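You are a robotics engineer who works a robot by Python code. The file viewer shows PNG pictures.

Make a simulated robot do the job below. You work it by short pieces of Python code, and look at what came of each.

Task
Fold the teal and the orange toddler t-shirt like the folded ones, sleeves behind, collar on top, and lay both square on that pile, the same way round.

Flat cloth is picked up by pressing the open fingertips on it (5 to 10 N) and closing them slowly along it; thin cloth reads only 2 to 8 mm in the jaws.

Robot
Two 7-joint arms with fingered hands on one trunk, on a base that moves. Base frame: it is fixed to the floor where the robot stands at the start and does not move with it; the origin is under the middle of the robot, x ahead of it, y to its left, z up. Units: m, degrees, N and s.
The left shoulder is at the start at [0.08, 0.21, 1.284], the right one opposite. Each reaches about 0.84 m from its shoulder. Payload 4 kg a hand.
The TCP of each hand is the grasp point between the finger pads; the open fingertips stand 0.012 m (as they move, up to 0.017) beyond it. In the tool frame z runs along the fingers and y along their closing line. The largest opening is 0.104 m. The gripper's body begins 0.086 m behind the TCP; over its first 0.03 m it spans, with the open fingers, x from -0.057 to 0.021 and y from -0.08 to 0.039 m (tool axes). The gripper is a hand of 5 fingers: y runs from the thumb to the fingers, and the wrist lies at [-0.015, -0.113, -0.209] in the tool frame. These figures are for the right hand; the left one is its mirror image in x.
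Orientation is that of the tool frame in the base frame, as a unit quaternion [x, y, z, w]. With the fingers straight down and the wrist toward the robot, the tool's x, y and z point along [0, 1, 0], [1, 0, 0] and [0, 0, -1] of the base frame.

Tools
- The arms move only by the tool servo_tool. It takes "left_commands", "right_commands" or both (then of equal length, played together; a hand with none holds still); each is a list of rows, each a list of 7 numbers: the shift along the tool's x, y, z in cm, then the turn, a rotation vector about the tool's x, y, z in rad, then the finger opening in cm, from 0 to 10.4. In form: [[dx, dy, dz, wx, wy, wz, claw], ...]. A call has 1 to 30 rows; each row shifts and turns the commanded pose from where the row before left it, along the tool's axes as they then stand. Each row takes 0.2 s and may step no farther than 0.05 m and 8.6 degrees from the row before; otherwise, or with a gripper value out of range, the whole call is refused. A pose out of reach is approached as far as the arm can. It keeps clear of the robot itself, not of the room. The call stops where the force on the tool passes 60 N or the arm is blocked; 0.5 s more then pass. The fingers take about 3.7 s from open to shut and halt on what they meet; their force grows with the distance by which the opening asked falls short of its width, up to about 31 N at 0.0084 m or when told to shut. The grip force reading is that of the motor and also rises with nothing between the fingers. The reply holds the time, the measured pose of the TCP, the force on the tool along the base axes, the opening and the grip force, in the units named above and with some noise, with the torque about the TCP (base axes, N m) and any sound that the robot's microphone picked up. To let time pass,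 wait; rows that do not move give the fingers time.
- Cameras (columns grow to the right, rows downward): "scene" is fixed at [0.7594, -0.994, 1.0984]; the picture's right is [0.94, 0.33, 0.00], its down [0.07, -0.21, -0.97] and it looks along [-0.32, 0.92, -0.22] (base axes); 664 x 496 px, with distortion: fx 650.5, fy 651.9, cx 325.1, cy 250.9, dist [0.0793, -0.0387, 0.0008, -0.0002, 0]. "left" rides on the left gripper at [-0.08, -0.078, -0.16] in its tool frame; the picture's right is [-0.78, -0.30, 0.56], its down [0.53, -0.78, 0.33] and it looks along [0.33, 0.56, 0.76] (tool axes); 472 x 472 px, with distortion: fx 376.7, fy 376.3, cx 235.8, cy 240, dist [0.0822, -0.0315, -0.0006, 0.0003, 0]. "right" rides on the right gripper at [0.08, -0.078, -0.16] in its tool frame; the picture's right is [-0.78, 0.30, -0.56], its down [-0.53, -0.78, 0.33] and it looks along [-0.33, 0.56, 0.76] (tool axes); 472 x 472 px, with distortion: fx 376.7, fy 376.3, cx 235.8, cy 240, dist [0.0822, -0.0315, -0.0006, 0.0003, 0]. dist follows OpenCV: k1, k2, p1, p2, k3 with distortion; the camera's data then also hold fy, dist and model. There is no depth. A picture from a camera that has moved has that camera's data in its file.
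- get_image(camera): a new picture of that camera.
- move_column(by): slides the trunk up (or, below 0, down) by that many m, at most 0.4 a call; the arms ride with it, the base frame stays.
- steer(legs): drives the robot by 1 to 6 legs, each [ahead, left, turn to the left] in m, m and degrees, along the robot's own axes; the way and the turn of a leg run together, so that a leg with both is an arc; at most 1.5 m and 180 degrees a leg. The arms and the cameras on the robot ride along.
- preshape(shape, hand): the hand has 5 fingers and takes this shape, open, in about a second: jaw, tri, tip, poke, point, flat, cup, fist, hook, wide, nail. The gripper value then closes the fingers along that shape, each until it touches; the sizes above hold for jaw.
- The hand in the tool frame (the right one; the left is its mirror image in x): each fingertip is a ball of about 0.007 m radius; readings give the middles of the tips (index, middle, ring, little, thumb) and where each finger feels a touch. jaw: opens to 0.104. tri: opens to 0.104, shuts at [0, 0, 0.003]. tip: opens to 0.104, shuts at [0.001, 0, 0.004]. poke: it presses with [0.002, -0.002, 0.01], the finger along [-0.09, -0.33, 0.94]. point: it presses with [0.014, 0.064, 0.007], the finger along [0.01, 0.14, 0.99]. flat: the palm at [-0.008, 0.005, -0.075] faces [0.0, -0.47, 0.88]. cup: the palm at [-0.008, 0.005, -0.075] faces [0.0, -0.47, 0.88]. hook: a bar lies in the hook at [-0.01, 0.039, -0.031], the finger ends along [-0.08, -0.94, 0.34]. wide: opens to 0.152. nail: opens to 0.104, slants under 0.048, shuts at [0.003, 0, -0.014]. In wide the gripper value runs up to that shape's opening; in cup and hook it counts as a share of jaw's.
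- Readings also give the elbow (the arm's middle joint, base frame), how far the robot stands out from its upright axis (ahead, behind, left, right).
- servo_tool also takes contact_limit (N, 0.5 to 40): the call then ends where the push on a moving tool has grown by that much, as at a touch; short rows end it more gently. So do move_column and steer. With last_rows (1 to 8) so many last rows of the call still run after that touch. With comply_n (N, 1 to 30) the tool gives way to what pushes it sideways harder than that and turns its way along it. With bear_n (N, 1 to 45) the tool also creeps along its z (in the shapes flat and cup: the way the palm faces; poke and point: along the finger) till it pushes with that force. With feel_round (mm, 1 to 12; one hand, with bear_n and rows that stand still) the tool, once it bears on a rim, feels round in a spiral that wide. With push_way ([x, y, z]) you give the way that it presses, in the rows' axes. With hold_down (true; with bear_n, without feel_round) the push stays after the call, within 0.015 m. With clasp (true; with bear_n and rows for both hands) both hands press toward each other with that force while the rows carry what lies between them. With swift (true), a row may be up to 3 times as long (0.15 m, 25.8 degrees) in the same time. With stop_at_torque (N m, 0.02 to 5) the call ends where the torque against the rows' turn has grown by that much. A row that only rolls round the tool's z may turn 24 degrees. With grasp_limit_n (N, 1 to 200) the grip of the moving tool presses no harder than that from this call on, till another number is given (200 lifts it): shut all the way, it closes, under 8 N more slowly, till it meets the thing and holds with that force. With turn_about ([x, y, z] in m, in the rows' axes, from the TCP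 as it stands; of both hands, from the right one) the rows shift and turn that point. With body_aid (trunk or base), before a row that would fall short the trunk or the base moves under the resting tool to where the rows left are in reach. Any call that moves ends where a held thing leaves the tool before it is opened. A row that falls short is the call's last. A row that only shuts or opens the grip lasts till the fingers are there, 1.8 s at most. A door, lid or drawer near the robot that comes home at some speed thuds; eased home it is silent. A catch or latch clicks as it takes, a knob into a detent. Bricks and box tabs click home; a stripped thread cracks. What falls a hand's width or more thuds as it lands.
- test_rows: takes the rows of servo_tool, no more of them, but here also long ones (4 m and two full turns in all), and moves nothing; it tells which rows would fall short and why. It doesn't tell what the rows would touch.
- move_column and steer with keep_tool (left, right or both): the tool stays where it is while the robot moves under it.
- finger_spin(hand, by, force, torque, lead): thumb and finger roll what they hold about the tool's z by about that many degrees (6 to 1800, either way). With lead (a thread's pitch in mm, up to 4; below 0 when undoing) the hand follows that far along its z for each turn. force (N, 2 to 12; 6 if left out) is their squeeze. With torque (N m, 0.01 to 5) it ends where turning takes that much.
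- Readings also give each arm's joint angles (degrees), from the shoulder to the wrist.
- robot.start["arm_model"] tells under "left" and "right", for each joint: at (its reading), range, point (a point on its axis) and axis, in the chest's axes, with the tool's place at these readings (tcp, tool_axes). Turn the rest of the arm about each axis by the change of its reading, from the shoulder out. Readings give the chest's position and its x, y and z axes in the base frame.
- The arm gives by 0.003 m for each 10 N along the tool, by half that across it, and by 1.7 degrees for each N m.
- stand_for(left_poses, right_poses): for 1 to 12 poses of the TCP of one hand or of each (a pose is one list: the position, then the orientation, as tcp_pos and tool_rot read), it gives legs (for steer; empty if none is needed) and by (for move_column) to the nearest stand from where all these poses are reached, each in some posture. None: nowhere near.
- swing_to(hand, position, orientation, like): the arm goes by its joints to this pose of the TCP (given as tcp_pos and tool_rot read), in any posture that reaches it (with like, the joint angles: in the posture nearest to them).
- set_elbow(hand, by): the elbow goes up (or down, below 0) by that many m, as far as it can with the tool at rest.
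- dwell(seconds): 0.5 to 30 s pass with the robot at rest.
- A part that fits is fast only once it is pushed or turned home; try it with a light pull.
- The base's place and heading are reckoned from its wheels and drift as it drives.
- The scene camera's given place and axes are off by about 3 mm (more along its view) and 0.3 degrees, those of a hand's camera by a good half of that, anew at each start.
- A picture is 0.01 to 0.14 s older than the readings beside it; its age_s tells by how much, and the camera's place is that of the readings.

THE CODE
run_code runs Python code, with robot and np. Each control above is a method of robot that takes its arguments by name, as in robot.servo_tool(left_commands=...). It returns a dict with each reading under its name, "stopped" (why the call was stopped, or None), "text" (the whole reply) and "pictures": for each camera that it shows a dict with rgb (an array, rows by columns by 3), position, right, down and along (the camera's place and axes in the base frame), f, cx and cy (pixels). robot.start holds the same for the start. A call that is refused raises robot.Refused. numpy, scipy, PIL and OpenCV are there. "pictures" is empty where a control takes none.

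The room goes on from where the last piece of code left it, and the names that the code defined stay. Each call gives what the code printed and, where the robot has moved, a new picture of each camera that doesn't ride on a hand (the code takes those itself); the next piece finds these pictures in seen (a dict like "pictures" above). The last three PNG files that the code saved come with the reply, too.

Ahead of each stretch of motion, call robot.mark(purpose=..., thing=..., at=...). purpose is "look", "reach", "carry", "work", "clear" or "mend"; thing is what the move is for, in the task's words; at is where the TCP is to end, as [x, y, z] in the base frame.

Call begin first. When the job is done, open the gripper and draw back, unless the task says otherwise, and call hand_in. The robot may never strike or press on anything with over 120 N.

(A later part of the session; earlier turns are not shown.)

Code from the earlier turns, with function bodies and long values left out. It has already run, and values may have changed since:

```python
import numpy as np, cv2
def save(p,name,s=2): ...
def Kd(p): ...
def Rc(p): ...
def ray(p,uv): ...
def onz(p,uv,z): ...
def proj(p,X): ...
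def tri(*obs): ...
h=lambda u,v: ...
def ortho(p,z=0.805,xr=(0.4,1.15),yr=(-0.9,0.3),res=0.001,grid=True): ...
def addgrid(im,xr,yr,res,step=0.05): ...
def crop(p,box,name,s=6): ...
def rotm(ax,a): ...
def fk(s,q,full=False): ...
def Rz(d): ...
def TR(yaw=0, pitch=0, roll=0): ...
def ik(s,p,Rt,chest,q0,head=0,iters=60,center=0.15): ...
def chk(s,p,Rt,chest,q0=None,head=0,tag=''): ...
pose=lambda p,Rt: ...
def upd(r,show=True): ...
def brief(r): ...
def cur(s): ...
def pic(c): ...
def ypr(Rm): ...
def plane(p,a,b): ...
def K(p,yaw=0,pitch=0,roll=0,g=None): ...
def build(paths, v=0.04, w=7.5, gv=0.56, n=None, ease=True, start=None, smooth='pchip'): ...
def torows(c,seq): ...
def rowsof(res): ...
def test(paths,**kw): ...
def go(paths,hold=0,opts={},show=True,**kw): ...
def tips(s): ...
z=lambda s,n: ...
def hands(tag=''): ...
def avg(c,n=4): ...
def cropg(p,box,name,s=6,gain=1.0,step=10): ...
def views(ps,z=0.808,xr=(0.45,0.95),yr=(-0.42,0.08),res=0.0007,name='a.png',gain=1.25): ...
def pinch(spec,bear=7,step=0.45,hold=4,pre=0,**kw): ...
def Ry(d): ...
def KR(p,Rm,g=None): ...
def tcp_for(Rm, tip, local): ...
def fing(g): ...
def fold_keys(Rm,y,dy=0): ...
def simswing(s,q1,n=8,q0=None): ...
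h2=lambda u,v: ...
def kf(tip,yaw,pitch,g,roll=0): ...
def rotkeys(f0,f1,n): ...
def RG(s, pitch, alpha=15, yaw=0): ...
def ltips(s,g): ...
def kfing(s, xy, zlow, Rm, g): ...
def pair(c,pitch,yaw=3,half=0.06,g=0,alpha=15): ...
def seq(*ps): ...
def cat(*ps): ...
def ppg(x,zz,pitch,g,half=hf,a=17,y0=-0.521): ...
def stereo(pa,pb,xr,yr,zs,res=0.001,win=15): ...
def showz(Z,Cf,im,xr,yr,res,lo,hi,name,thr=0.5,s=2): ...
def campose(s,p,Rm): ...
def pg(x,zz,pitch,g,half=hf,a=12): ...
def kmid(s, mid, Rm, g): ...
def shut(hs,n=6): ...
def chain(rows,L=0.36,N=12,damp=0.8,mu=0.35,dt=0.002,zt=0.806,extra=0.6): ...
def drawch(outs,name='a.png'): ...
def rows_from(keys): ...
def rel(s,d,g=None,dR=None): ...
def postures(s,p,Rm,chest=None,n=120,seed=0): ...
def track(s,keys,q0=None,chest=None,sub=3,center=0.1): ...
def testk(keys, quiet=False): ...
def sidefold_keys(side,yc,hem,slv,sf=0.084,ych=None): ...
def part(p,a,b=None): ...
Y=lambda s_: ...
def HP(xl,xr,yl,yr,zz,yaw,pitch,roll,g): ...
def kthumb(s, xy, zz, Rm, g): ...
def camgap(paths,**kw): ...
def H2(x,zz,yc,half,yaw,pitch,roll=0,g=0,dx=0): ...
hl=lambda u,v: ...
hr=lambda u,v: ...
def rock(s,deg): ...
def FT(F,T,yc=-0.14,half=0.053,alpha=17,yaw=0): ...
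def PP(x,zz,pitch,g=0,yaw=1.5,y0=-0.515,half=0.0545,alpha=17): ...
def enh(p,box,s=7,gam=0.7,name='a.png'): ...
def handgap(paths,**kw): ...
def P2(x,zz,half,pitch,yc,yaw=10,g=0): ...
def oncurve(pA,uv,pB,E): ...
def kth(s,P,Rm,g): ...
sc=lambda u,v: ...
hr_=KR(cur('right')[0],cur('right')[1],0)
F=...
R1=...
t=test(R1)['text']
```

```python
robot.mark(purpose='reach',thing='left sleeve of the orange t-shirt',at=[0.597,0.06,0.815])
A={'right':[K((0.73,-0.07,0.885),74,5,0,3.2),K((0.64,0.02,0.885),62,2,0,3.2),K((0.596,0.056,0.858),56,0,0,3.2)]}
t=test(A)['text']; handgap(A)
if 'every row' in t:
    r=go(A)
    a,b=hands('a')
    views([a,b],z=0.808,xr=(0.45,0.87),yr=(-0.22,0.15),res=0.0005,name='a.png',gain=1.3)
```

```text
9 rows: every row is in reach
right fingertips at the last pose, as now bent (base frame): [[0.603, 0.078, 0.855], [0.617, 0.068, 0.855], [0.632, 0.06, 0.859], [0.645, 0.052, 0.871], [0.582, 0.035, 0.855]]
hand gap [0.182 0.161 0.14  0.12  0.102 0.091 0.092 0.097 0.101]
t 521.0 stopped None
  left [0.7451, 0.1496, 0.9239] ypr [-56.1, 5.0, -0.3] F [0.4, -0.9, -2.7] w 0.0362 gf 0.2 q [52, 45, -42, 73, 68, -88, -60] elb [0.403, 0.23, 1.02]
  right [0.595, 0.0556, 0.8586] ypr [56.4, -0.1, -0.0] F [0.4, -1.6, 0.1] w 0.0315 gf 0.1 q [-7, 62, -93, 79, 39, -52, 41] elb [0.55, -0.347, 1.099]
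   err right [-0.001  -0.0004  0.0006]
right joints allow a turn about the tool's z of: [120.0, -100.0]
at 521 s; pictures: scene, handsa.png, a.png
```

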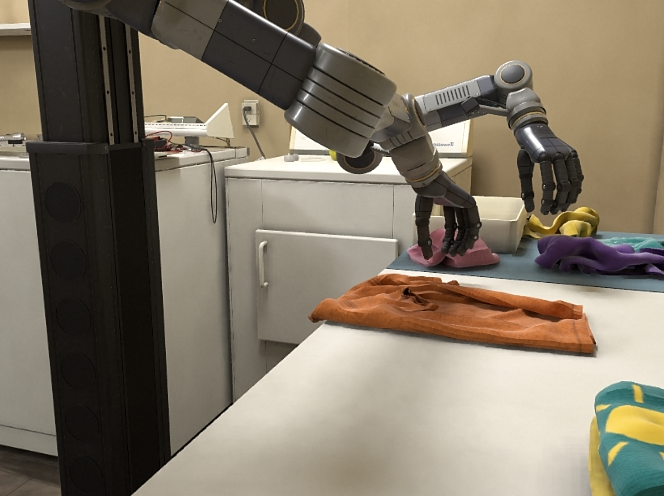

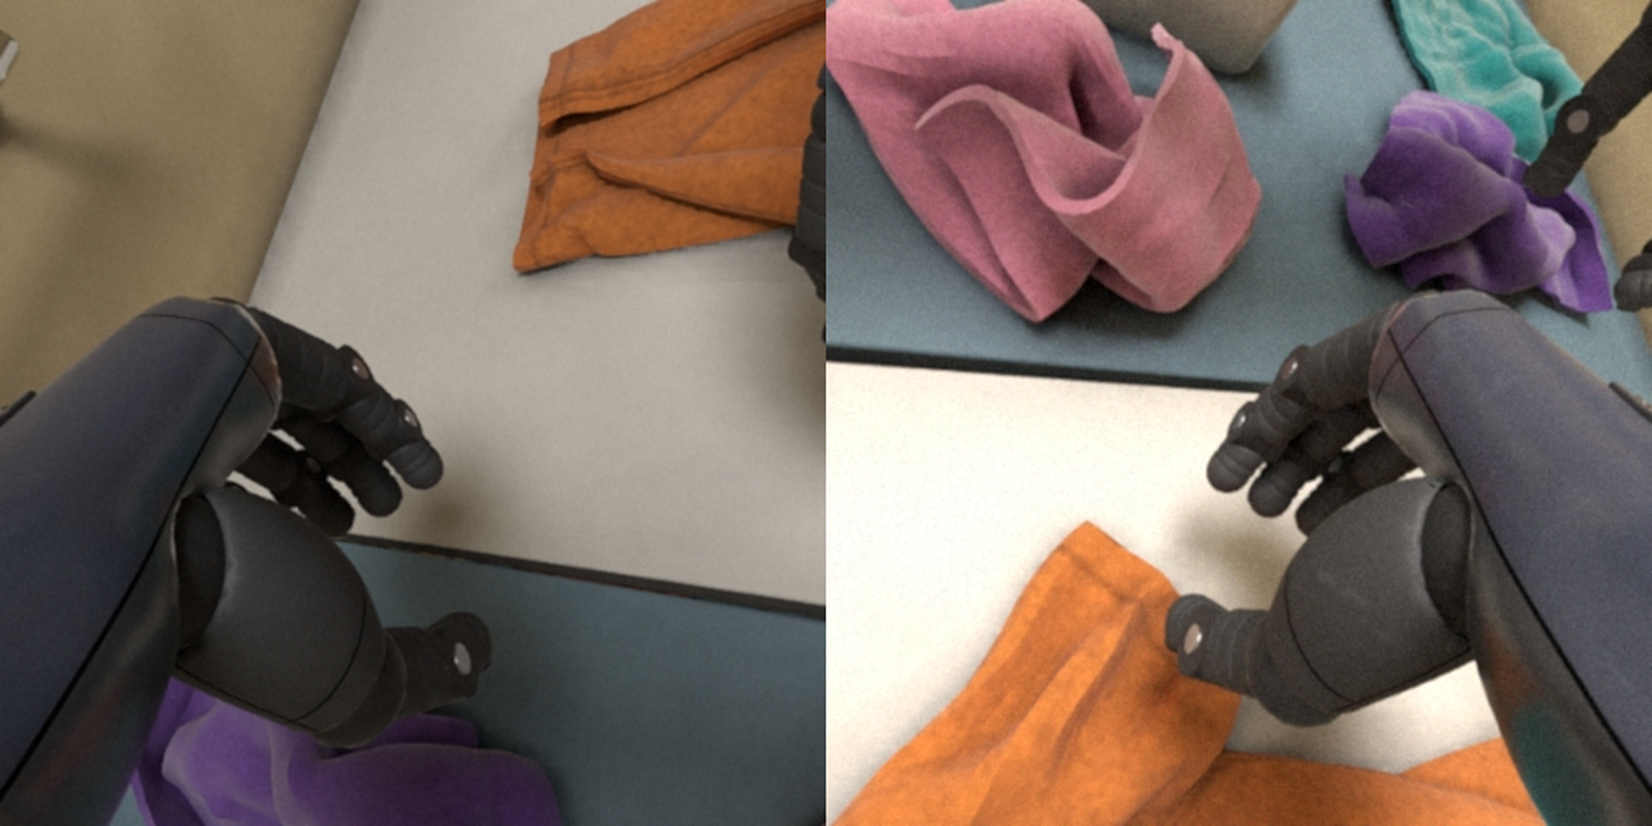

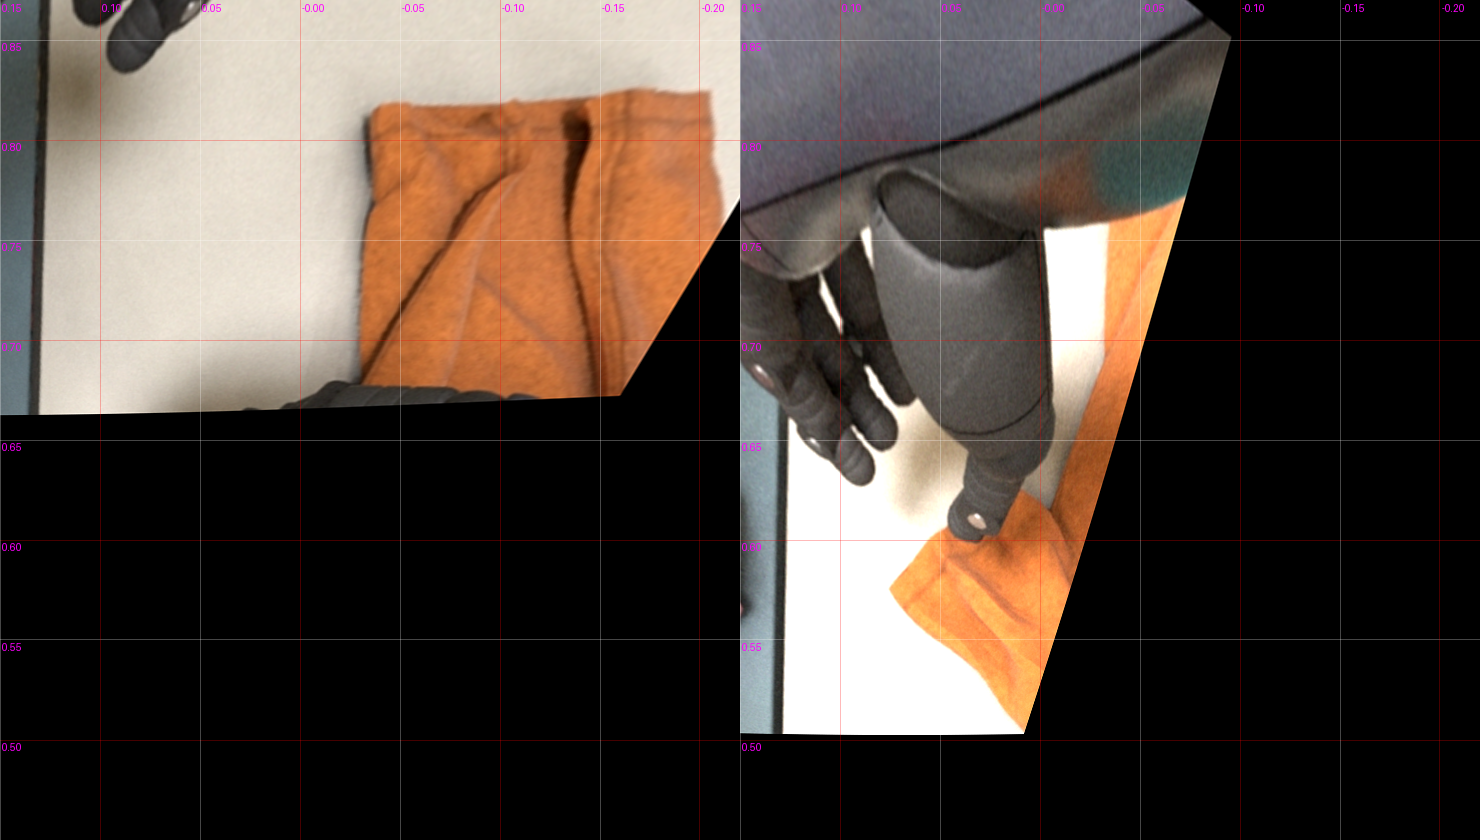

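```python
k=kthumb('right',(0.583,0.039),0.818,TR(54,0,0),3.2)
r=go({'right':[k]},show=False)
r=pinch({'right':-1},bear=8,pre=3)
a,b=hands('a')
```

```text
t 525.5 stopped None
  left [0.7445, 0.1495, 0.9242] ypr [-56.1, 5.0, -0.3] F [0.7, -0.5, -2.4] w 0.0362 gf 0.1 q [52, 45, -42, 72, 68, -87, -61] elb [0.403, 0.23, 1.02]
  right [0.587, 0.0491, 0.8112] ypr [54.0, 0.5, 0.4] F [-2.7, 0.9, 8.2] w 0.003 gf 31.3 q [-6, 54, -94, 76, 30, -49, 45] elb [0.531, -0.352, 1.068]
['right_touch: [[0.0048, 0.0075, 0.0099], [-0.0074, 0.0086, 0.0112], -, -, -]']
at 526 s; pictures: scene, handsa.png
```

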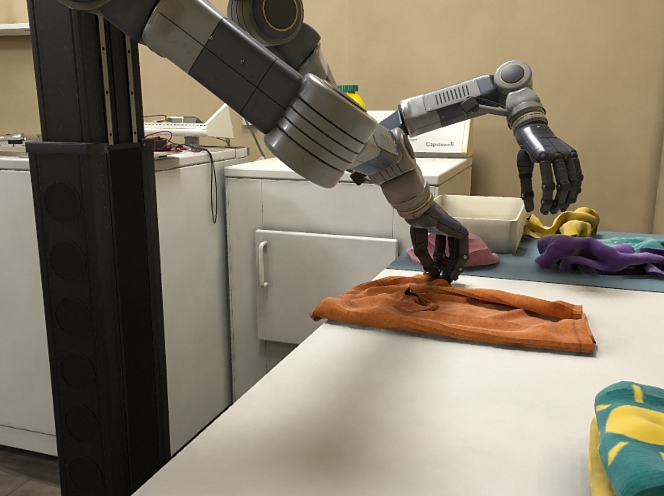

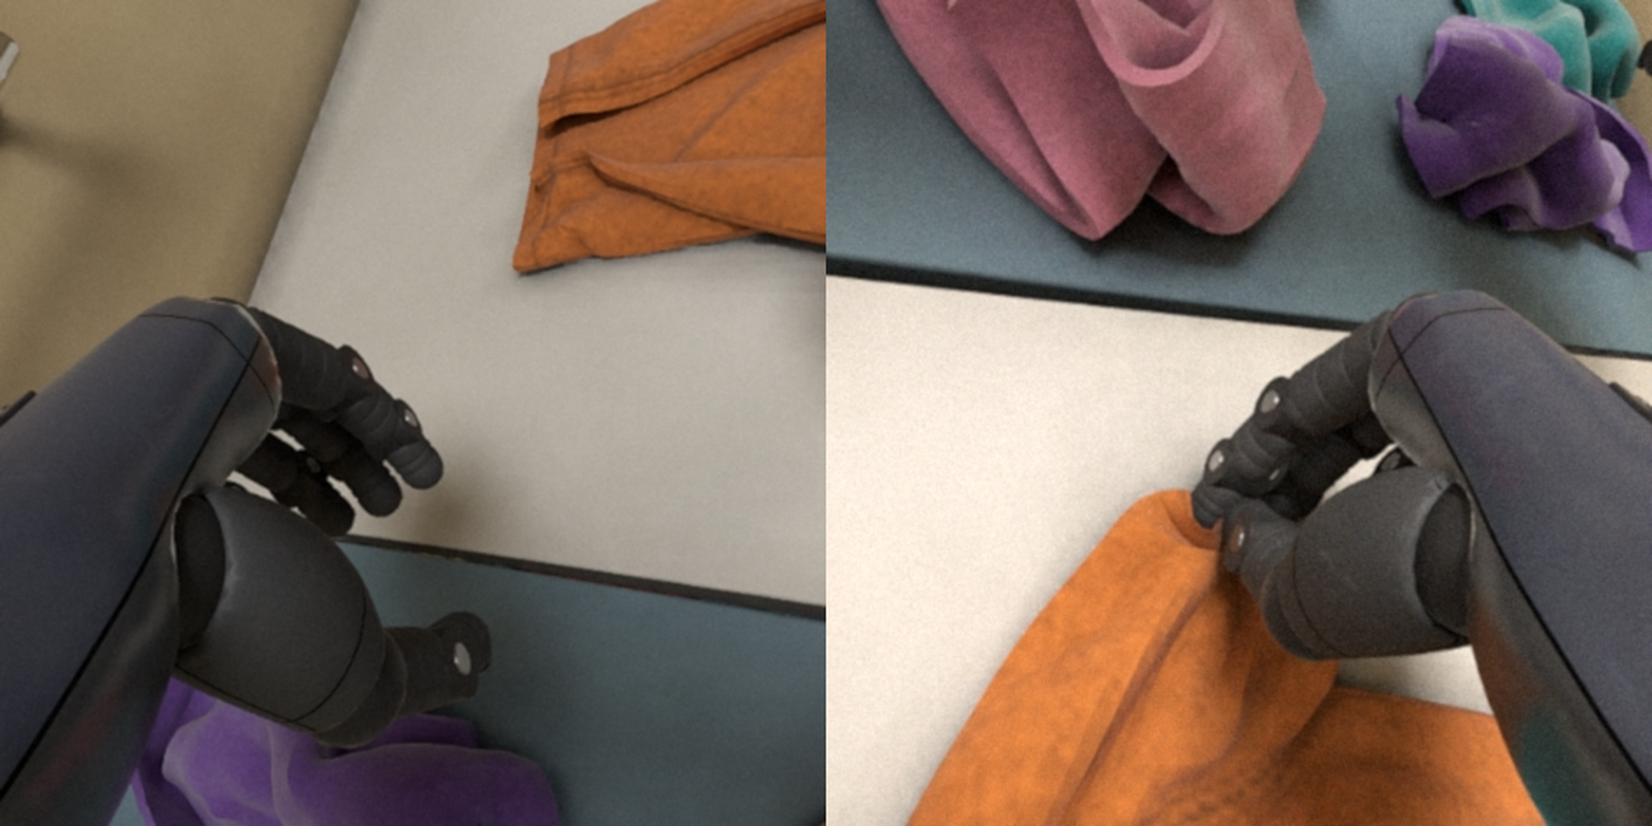

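```python
robot.mark(purpose='work',thing='fold the left sleeve of the orange t-shirt onto its back',at=[0.567,-0.12,0.845])
S={'right':[K((0.582,0.042,0.856),58,2,0,0),K((0.573,0.008,0.895),68,6,0,0),K((0.567,-0.036,0.907),78,13,0,0),K((0.566,-0.082,0.888),85,22,0,0),K((0.566,-0.112,0.856),88,30,0,0)]}
t=test(S)['text']
if 'every row' in t:
    r=go(S,v=0.033)
    a,b=hands('a')
    ps=avg('scene',3); enh(ps,(290,220,620,380),s=4,name='b.png')
    views([a,b],z=0.815,xr=(0.42,0.87),yr=(-0.25,0.08),res=0.0005,name='a.png',gain=1.3)
```

```text
9 rows: every row is in reach
right fingertips at the last pose, as now bent (base frame): [[0.559, -0.107, 0.852], [0.579, -0.104, 0.854], [0.595, -0.111, 0.853], [0.61, -0.116, 0.865], [0.569, -0.11, 0.859]]
t 528.9 stopped None
  left [0.7451, 0.1493, 0.9241] ypr [-56.1, 5.0, -0.3] F [0.1, -1.4, -2.0] w 0.0362 gf 0.1 q [52, 45, -42, 73, 68, -88, -61] elb [0.403, 0.229, 1.019]
  right [0.5672, -0.1134, 0.8515] ypr [88.0, 29.5, -0.2] F [0.7, -1.0, 0.8] w 0.0018 gf 31.0 q [25, 82, -145, 91, 56, 31, 12] elb [0.55, -0.498, 1.217]
   err right [ 0.0012 -0.0014 -0.0045]
right joints allow a turn about the tool's z of: [20.0, -250.0]
at 529 s; pictures: scene, handsa.png, b.png, a.png
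```

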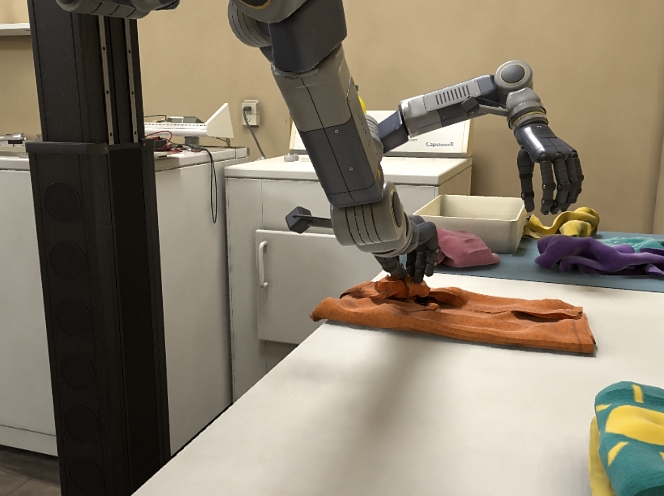

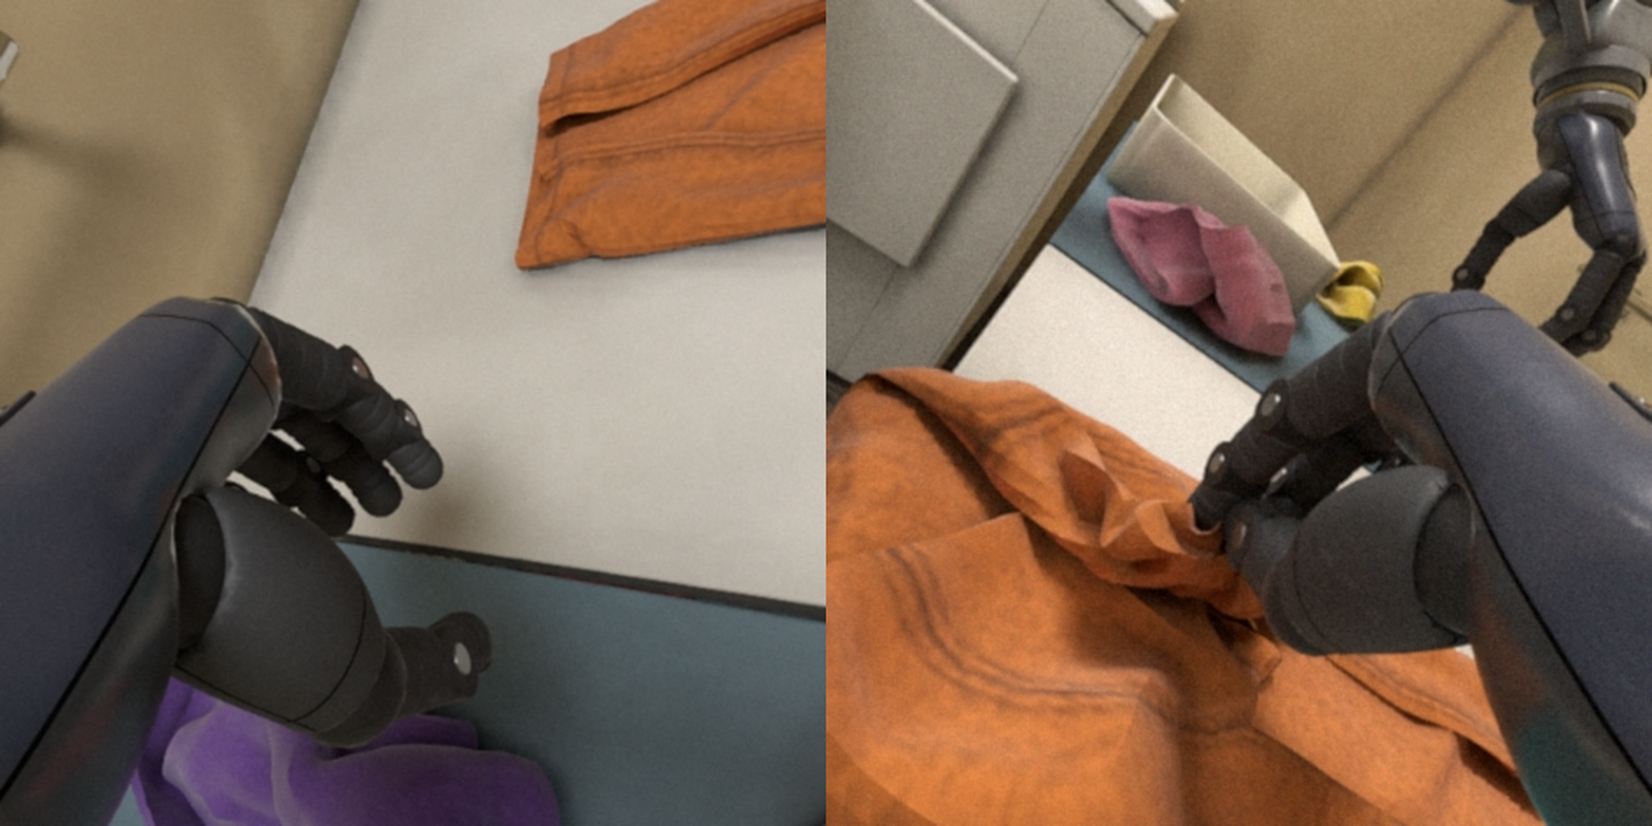

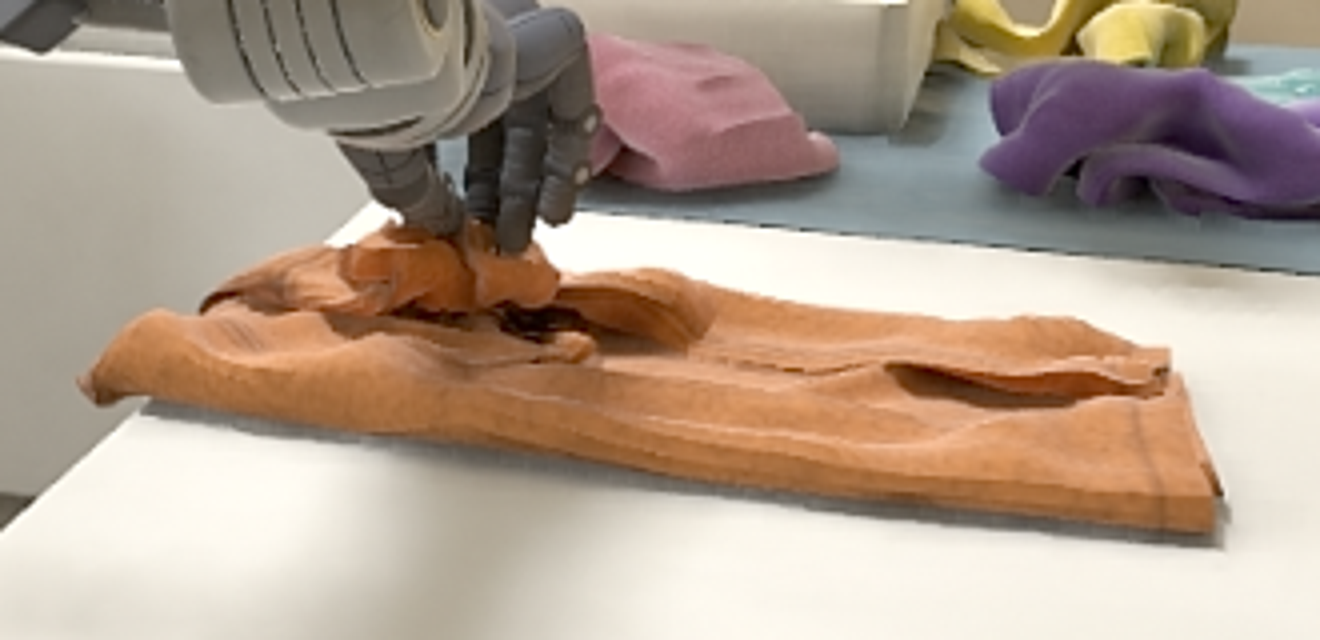

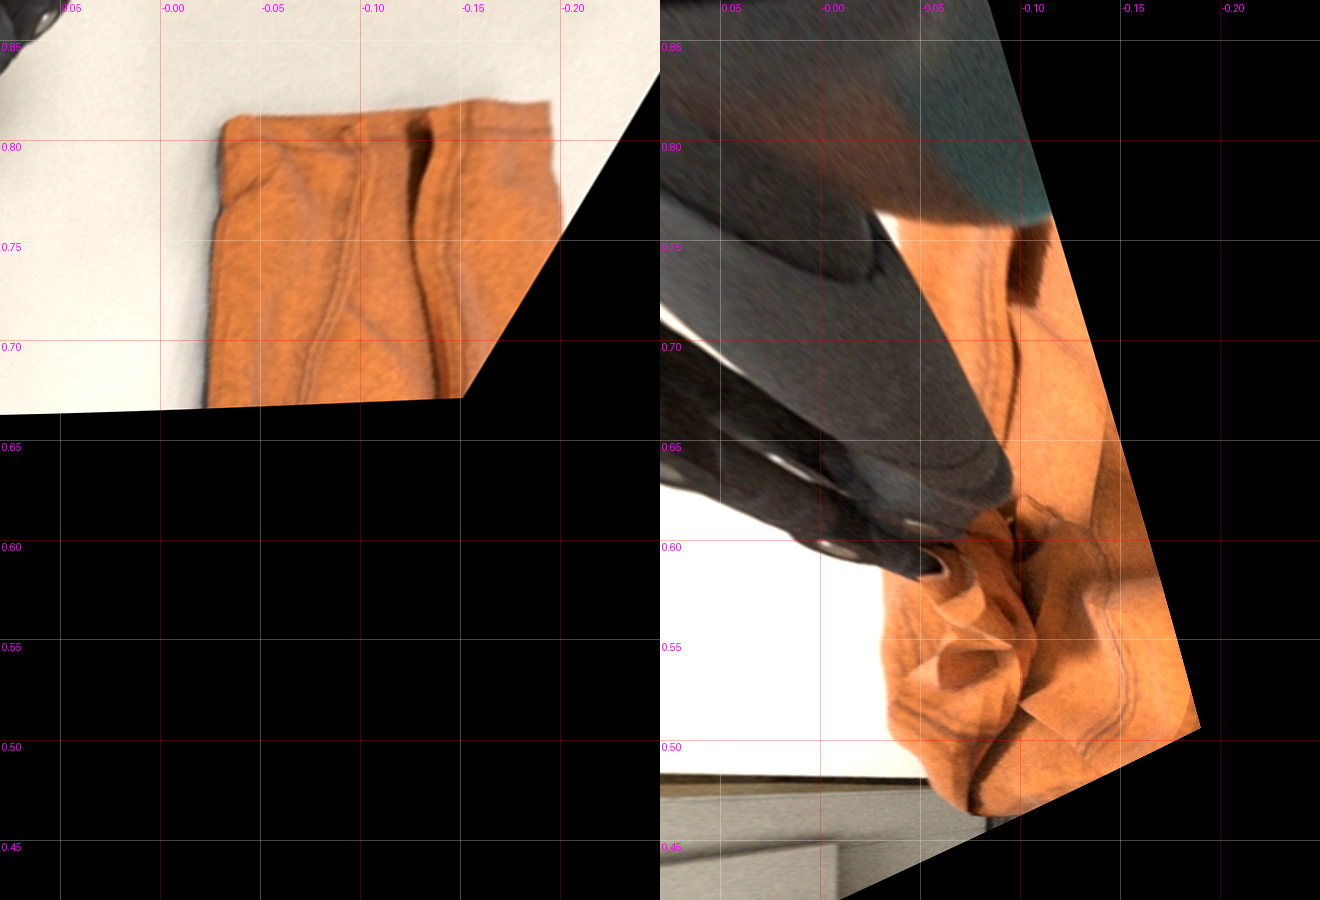

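```python
b=avg('right',5); enh(b,(0,180,280,400),s=5,gam=0.7,name='a.png')
ps=avg('scene',5); enh(ps,(300,260,470,340),s=9,gam=0.8,name='b.png')
sc=lambda u,v:(290+(u+0.5)/4-0.5,220+(v+0.5)/4-0.5)
print(tri((b,hr(862,380)),(ps,sc(200,305))))
print(tri((b,hr(1020,384)),(ps,sc(290,250))))
print(b['position'])
```

```text
(array([ 0.46119529, -0.06608239,  0.80417745]), [0.0005, 0.0005])
(array([ 0.49856841, -0.06682727,  0.83132622]), [0.0021, 0.0021])
[ 0.4817 -0.2561  0.9524]
at 529 s; pictures: a.png, b.png
```

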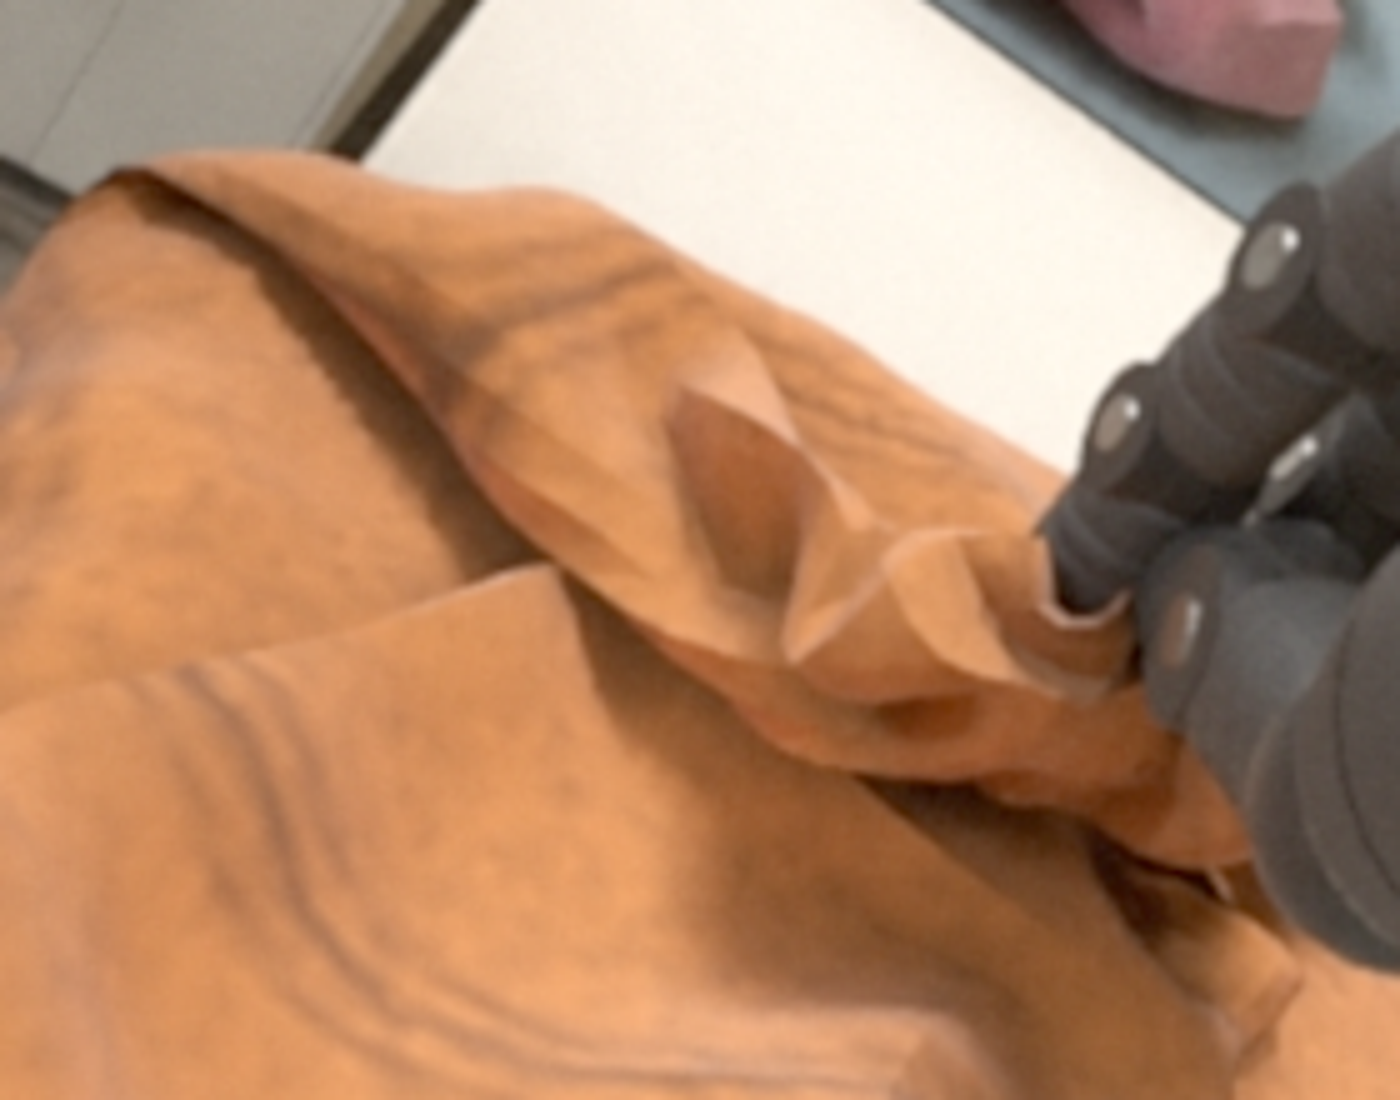

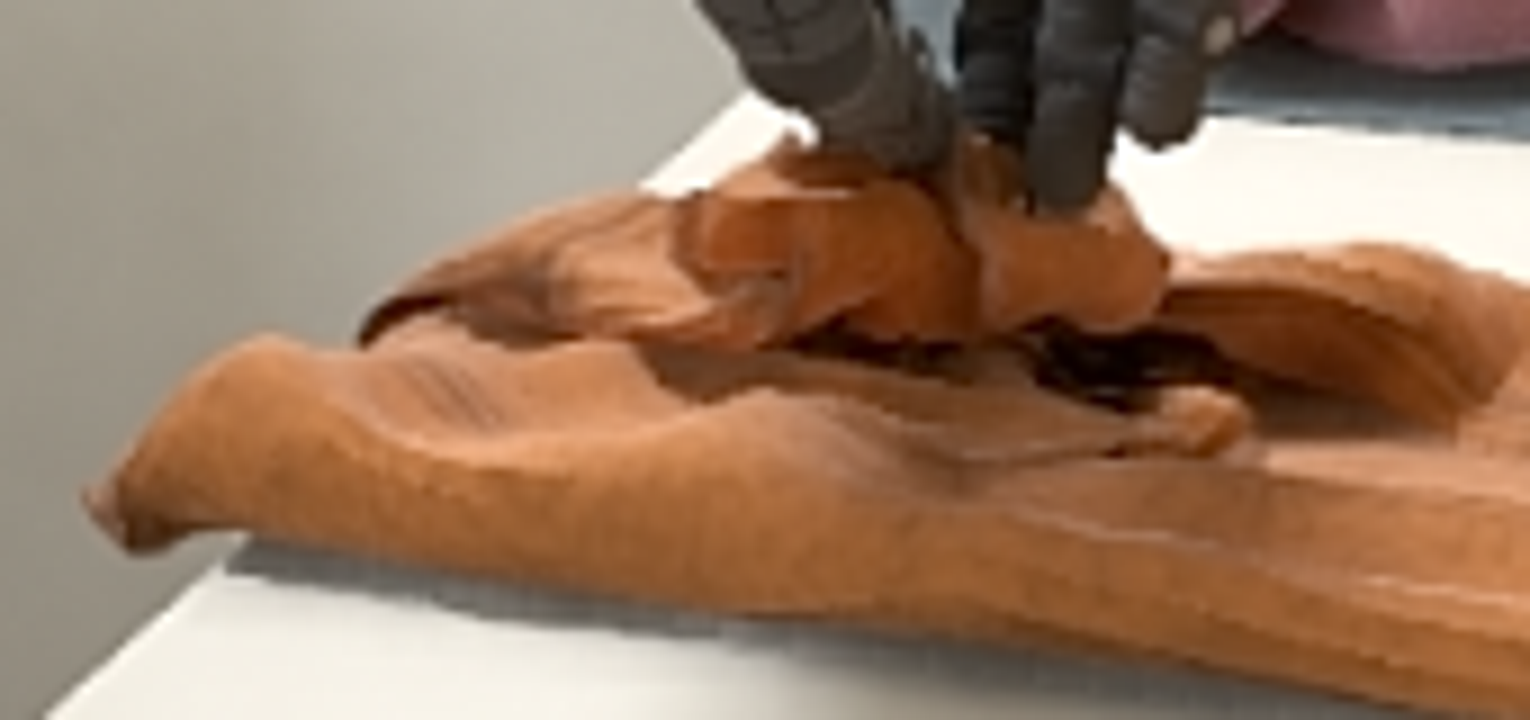

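```python
R1={'right':[K((0.566,-0.124,0.838),88,32,0,0),K((0.566,-0.136,0.833),88,29,0,1.5),K((0.566,-0.152,0.835),88,22,0,2.9),K((0.568,-0.158,0.872),86,14,0,3.4)]}
t=test(R1)['text']
if 'every row' in t:
    r=go(R1)
    a,b=hands('a')
    ps=avg('scene',4); enh(ps,(300,260,470,340),s=9,gam=0.8,name='b.png')
    views([a,b],z=0.82,xr=(0.42,0.87),yr=(-0.25,0.08),res=0.0005,name='a.png',gain=1.3)
```

```text
9 rows: every row is in reach
right fingertips at the last pose, as now bent (base frame): [[0.56, -0.152, 0.871], [0.582, -0.149, 0.871], [0.596, -0.158, 0.872], [0.611, -0.16, 0.885], [0.57, -0.152, 0.878]]
t 531.2 stopped None
  left [0.745, 0.1492, 0.9241] ypr [-56.1, 5.0, -0.3] F [0.7, -0.9, -0.4] w 0.0362 gf 0.0 q [52, 45, -42, 73, 68, -88, -61] elb [0.403, 0.229, 1.02]
  right [0.5684, -0.1586, 0.8726] ypr [85.9, 14.2, 0.3] F [0.5, -0.1, -0.6] w 0.033 gf 0.1 q [28, 94, -141, 102, 45, 14, 29] elb [0.54, -0.512, 1.278]
   err right [ 0.0004 -0.0006  0.0006]
right joints allow a turn about the tool's z of: [220.0, -280.0]
at 531 s; pictures: scene, handsa.png, b.png, a.png
```

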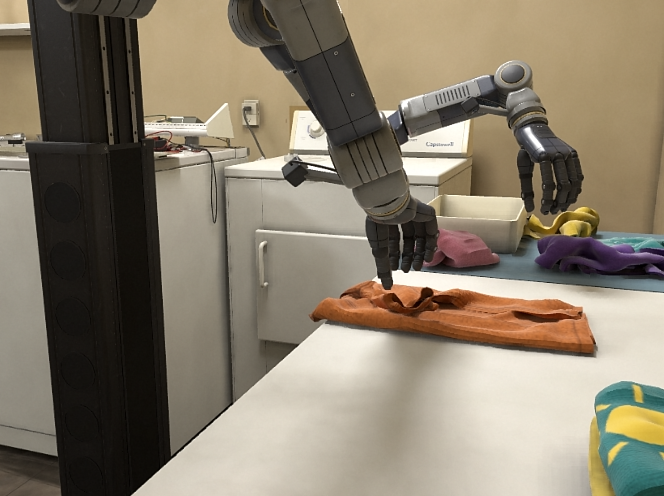

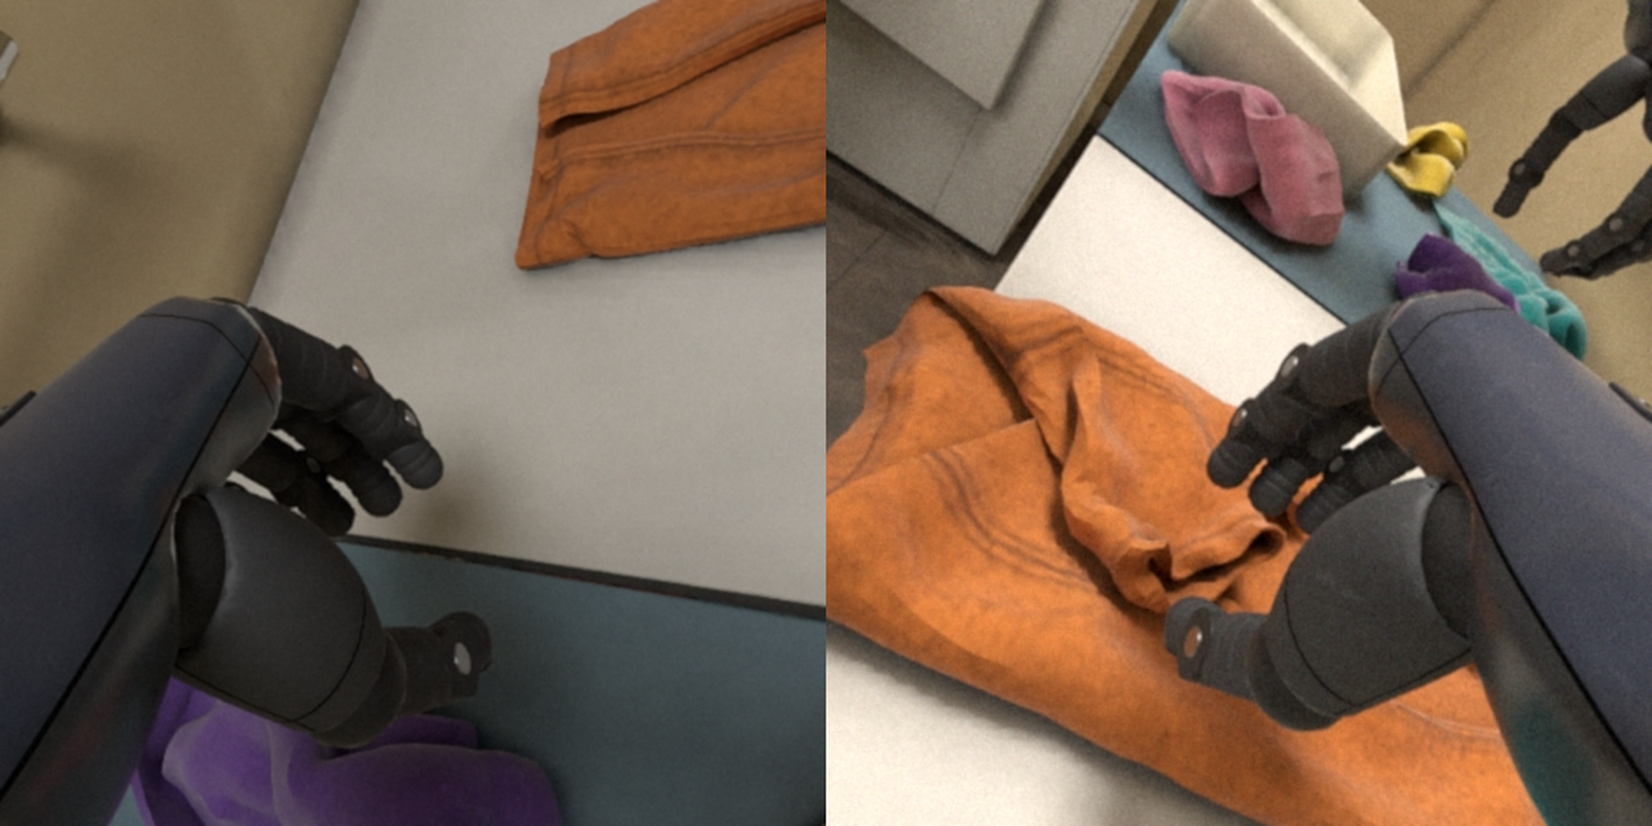

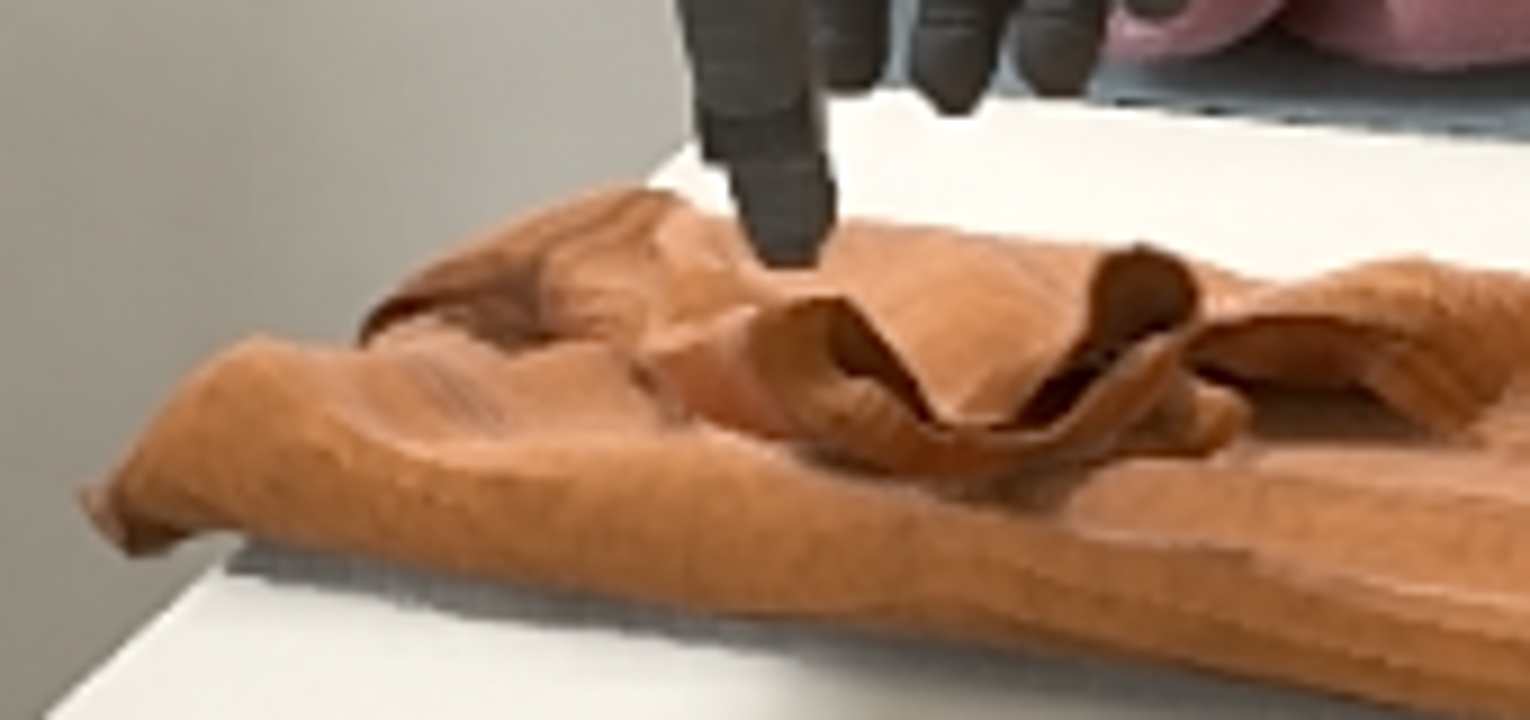

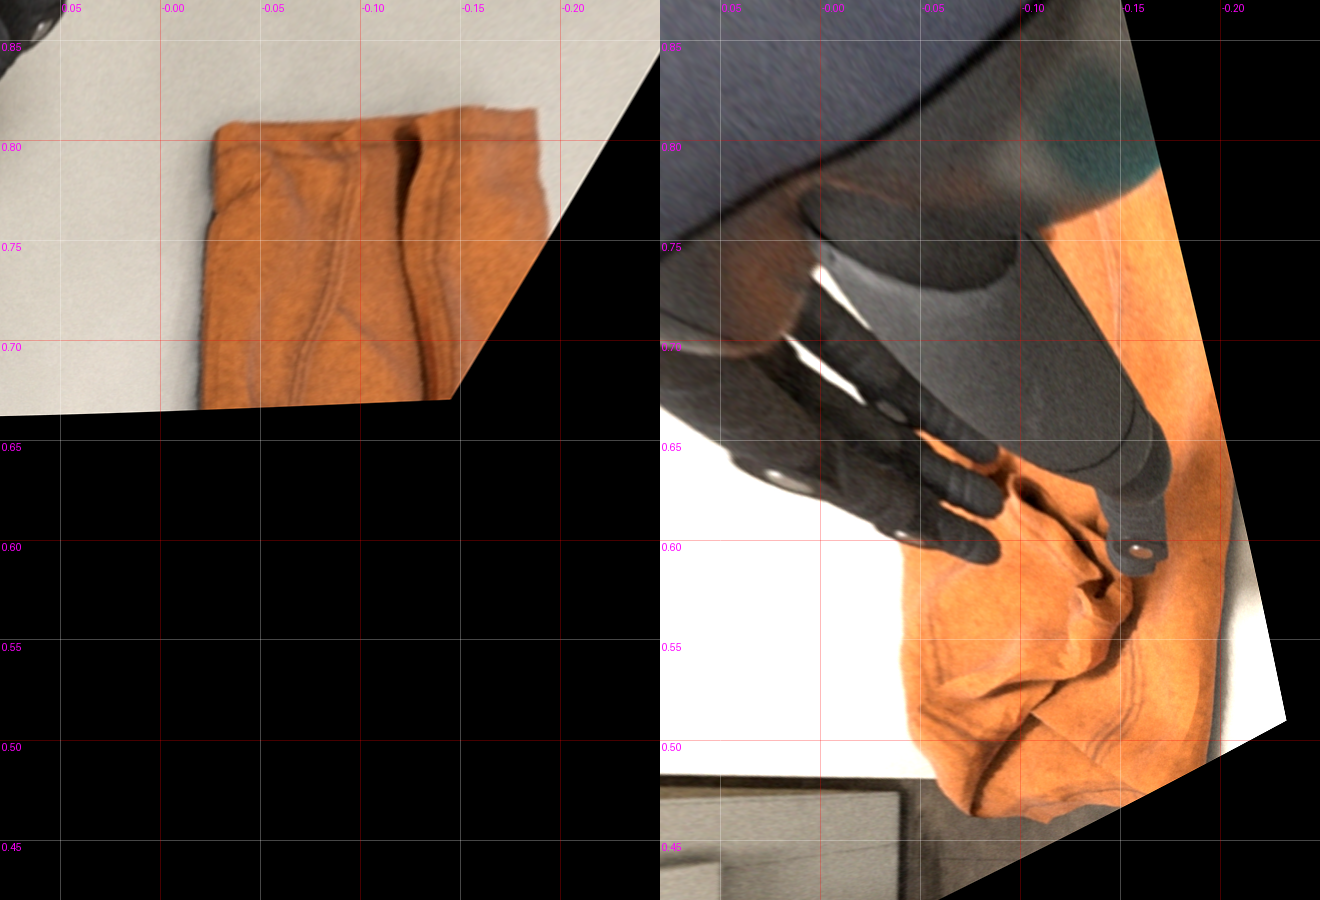

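```python
Rl,Rr=TR(-26,-3,-4),TR(26,-3,4)
kl=kthumb('left',(0.795,-0.066),0.82,Rl,3.8); kr=kthumb('right',(0.801,-0.176),0.82,Rr,3.8); print(kl[0],kr[0])
A={'left':[K((0.765,0.09,0.92),-46,3,-1,3.8),K((0.795,-0.01,0.895),-33,0,-3,3.8),KR(kl[0]+[-0.002,0.002,0.04],Rl,3.8)],
   'right':[K((0.64,-0.175,0.895),68,9,1,3.6),K((0.75,-0.178,0.89),42,2,3,3.8),KR(kr[0]+[-0.002,-0.002,0.04],Rr,3.8)]}
t=test(A)['text']; handgap(A); camgap(A); track('right',A['right'])
```

```text
[ 0.81856913 -0.0772626   0.82      ] [ 0.82456913 -0.1647374   0.82      ]
10 rows: every row is in reach
left fingertips at the last pose, as now bent (base frame): [[0.837, -0.092, 0.854], [0.845, -0.076, 0.853], [0.852, -0.061, 0.855], [0.861, -0.048, 0.867], [0.792, -0.063, 0.858]]
right fingertips at the last pose, as now bent (base frame): [[0.841, -0.151, 0.856], [0.848, -0.166, 0.855], [0.857, -0.181, 0.857], [0.866, -0.194, 0.868], [0.799, -0.178, 0.859]]
hand gap [ 0.265  0.247  0.223  0.196  0.169  0.136  0.103  0.058  0.007 -0.015]
camera gap [0.461 0.424 0.376 0.325 0.271 0.215 0.159 0.102 0.051 0.029]
   [ 0.64  -0.175  0.895] [68.0, 9.0, 1.0] [  29.   99. -136.  100.   46.    3.   45.] err 0.000 marg 11 elb [ 0.54 -0.51  1.3 ]
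   [ 0.75  -0.178  0.89 ] [42.0, 2.0, 3.0] [  22.   95. -129.   83.   80.  -15.   33.] err 0.000 marg 18 elb [ 0.56 -0.48  1.28]
   [ 0.823 -0.167  0.86 ] [26.0, -3.0, 4.0] [  17.   74. -103.   60.   70.  -39.   29.] err 0.000 marg 44 elb [ 0.56 -0.46  1.17]
at 531 s; pictures: scene
```

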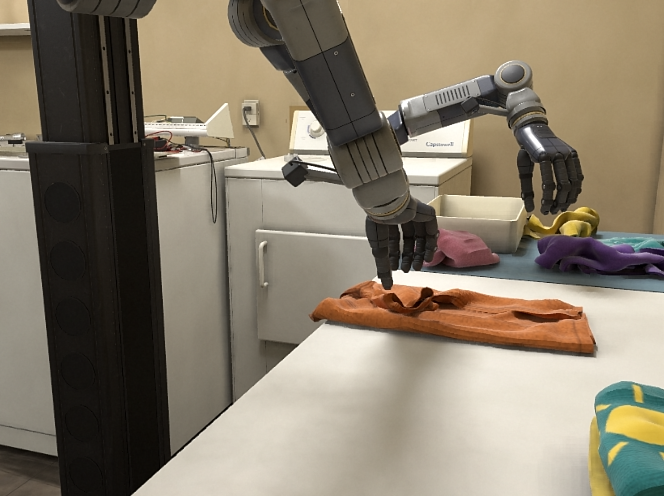

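```python
Rl,Rr=TR(-26,-3,-4),TR(26,-3,4)
kl=kthumb('left',(0.795,-0.051),0.82,Rl,3.8); kr=kthumb('right',(0.801,-0.190),0.82,Rr,3.8); print(kl[0],kr[0])
A={'left':[K((0.765,0.09,0.92),-46,3,-1,3.8),K((0.795,0.0,0.895),-33,0,-3,3.8),KR(kl[0]+[-0.002,0.003,0.04],Rl,3.8)],
   'right':[K((0.64,-0.18,0.895),68,9,1,3.6),K((0.75,-0.188,0.89),42,2,3,3.8),KR(kr[0]+[-0.002,-0.003,0.04],Rr,3.8)]}
t=test(A)['text']; g_=handgap(A); camgap(A)
if 'every row' in t and g_>0.008:
    robot.mark(purpose='reach',thing='hem corners of the orange t-shirt',at=[0.824,-0.179,0.815])
    r=go(A)
    a,b=hands('a')
    views([a,b],z=0.81,xr=(0.65,0.90),yr=(-0.25,0.02),res=0.0004,name='a.png',gain=1.3)
```

```text
[ 0.81856913 -0.0622626   0.82      ] [ 0.82456913 -0.1787374   0.82      ]
10 rows: every row is in reach
left fingertips at the last pose, as now bent (base frame): [[0.837, -0.076, 0.854], [0.845, -0.06, 0.853], [0.852, -0.045, 0.855], [0.862, -0.032, 0.867], [0.792, -0.047, 0.858]]
right fingertips at the last pose, as now bent (base frame): [[0.841, -0.166, 0.856], [0.848, -0.181, 0.855], [0.857, -0.196, 0.858], [0.866, -0.209, 0.868], [0.799, -0.193, 0.859]]
hand gap [0.266 0.248 0.227 0.203 0.18  0.152 0.122 0.081 0.036 0.016]
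camera gap [0.462 0.426 0.38  0.332 0.283 0.231 0.178 0.125 0.08  0.06 ]
t 534.3 stopped None
  left [0.8175, -0.059, 0.859] ypr [-26.1, -3.0, -3.5] F [-0.5, -0.5, -1.9] w 0.0362 gf 0.1 q [20, 44, -48, 66, 36, -64, -1] elb [0.47, 0.142, 1.017]
  right [0.8231, -0.182, 0.8601] ypr [26.1, -2.8, 3.9] F [-0.3, -1.3, 0.7] w 0.0369 gf 0.0 q [11, 89, -130, 61, 94, -22, 33] elb [0.576, -0.433, 1.252]
   err left [ 0.0009  0.0003 -0.001 ]
   err right [ 0.0005 -0.0003  0.0001]
left joints allow a turn about the tool's z of: [70.0, -110.0]
right joints allow a turn about the tool's z of: [0.0, 0.0]
at 534 s; pictures: scene, handsa.png, a.png
```

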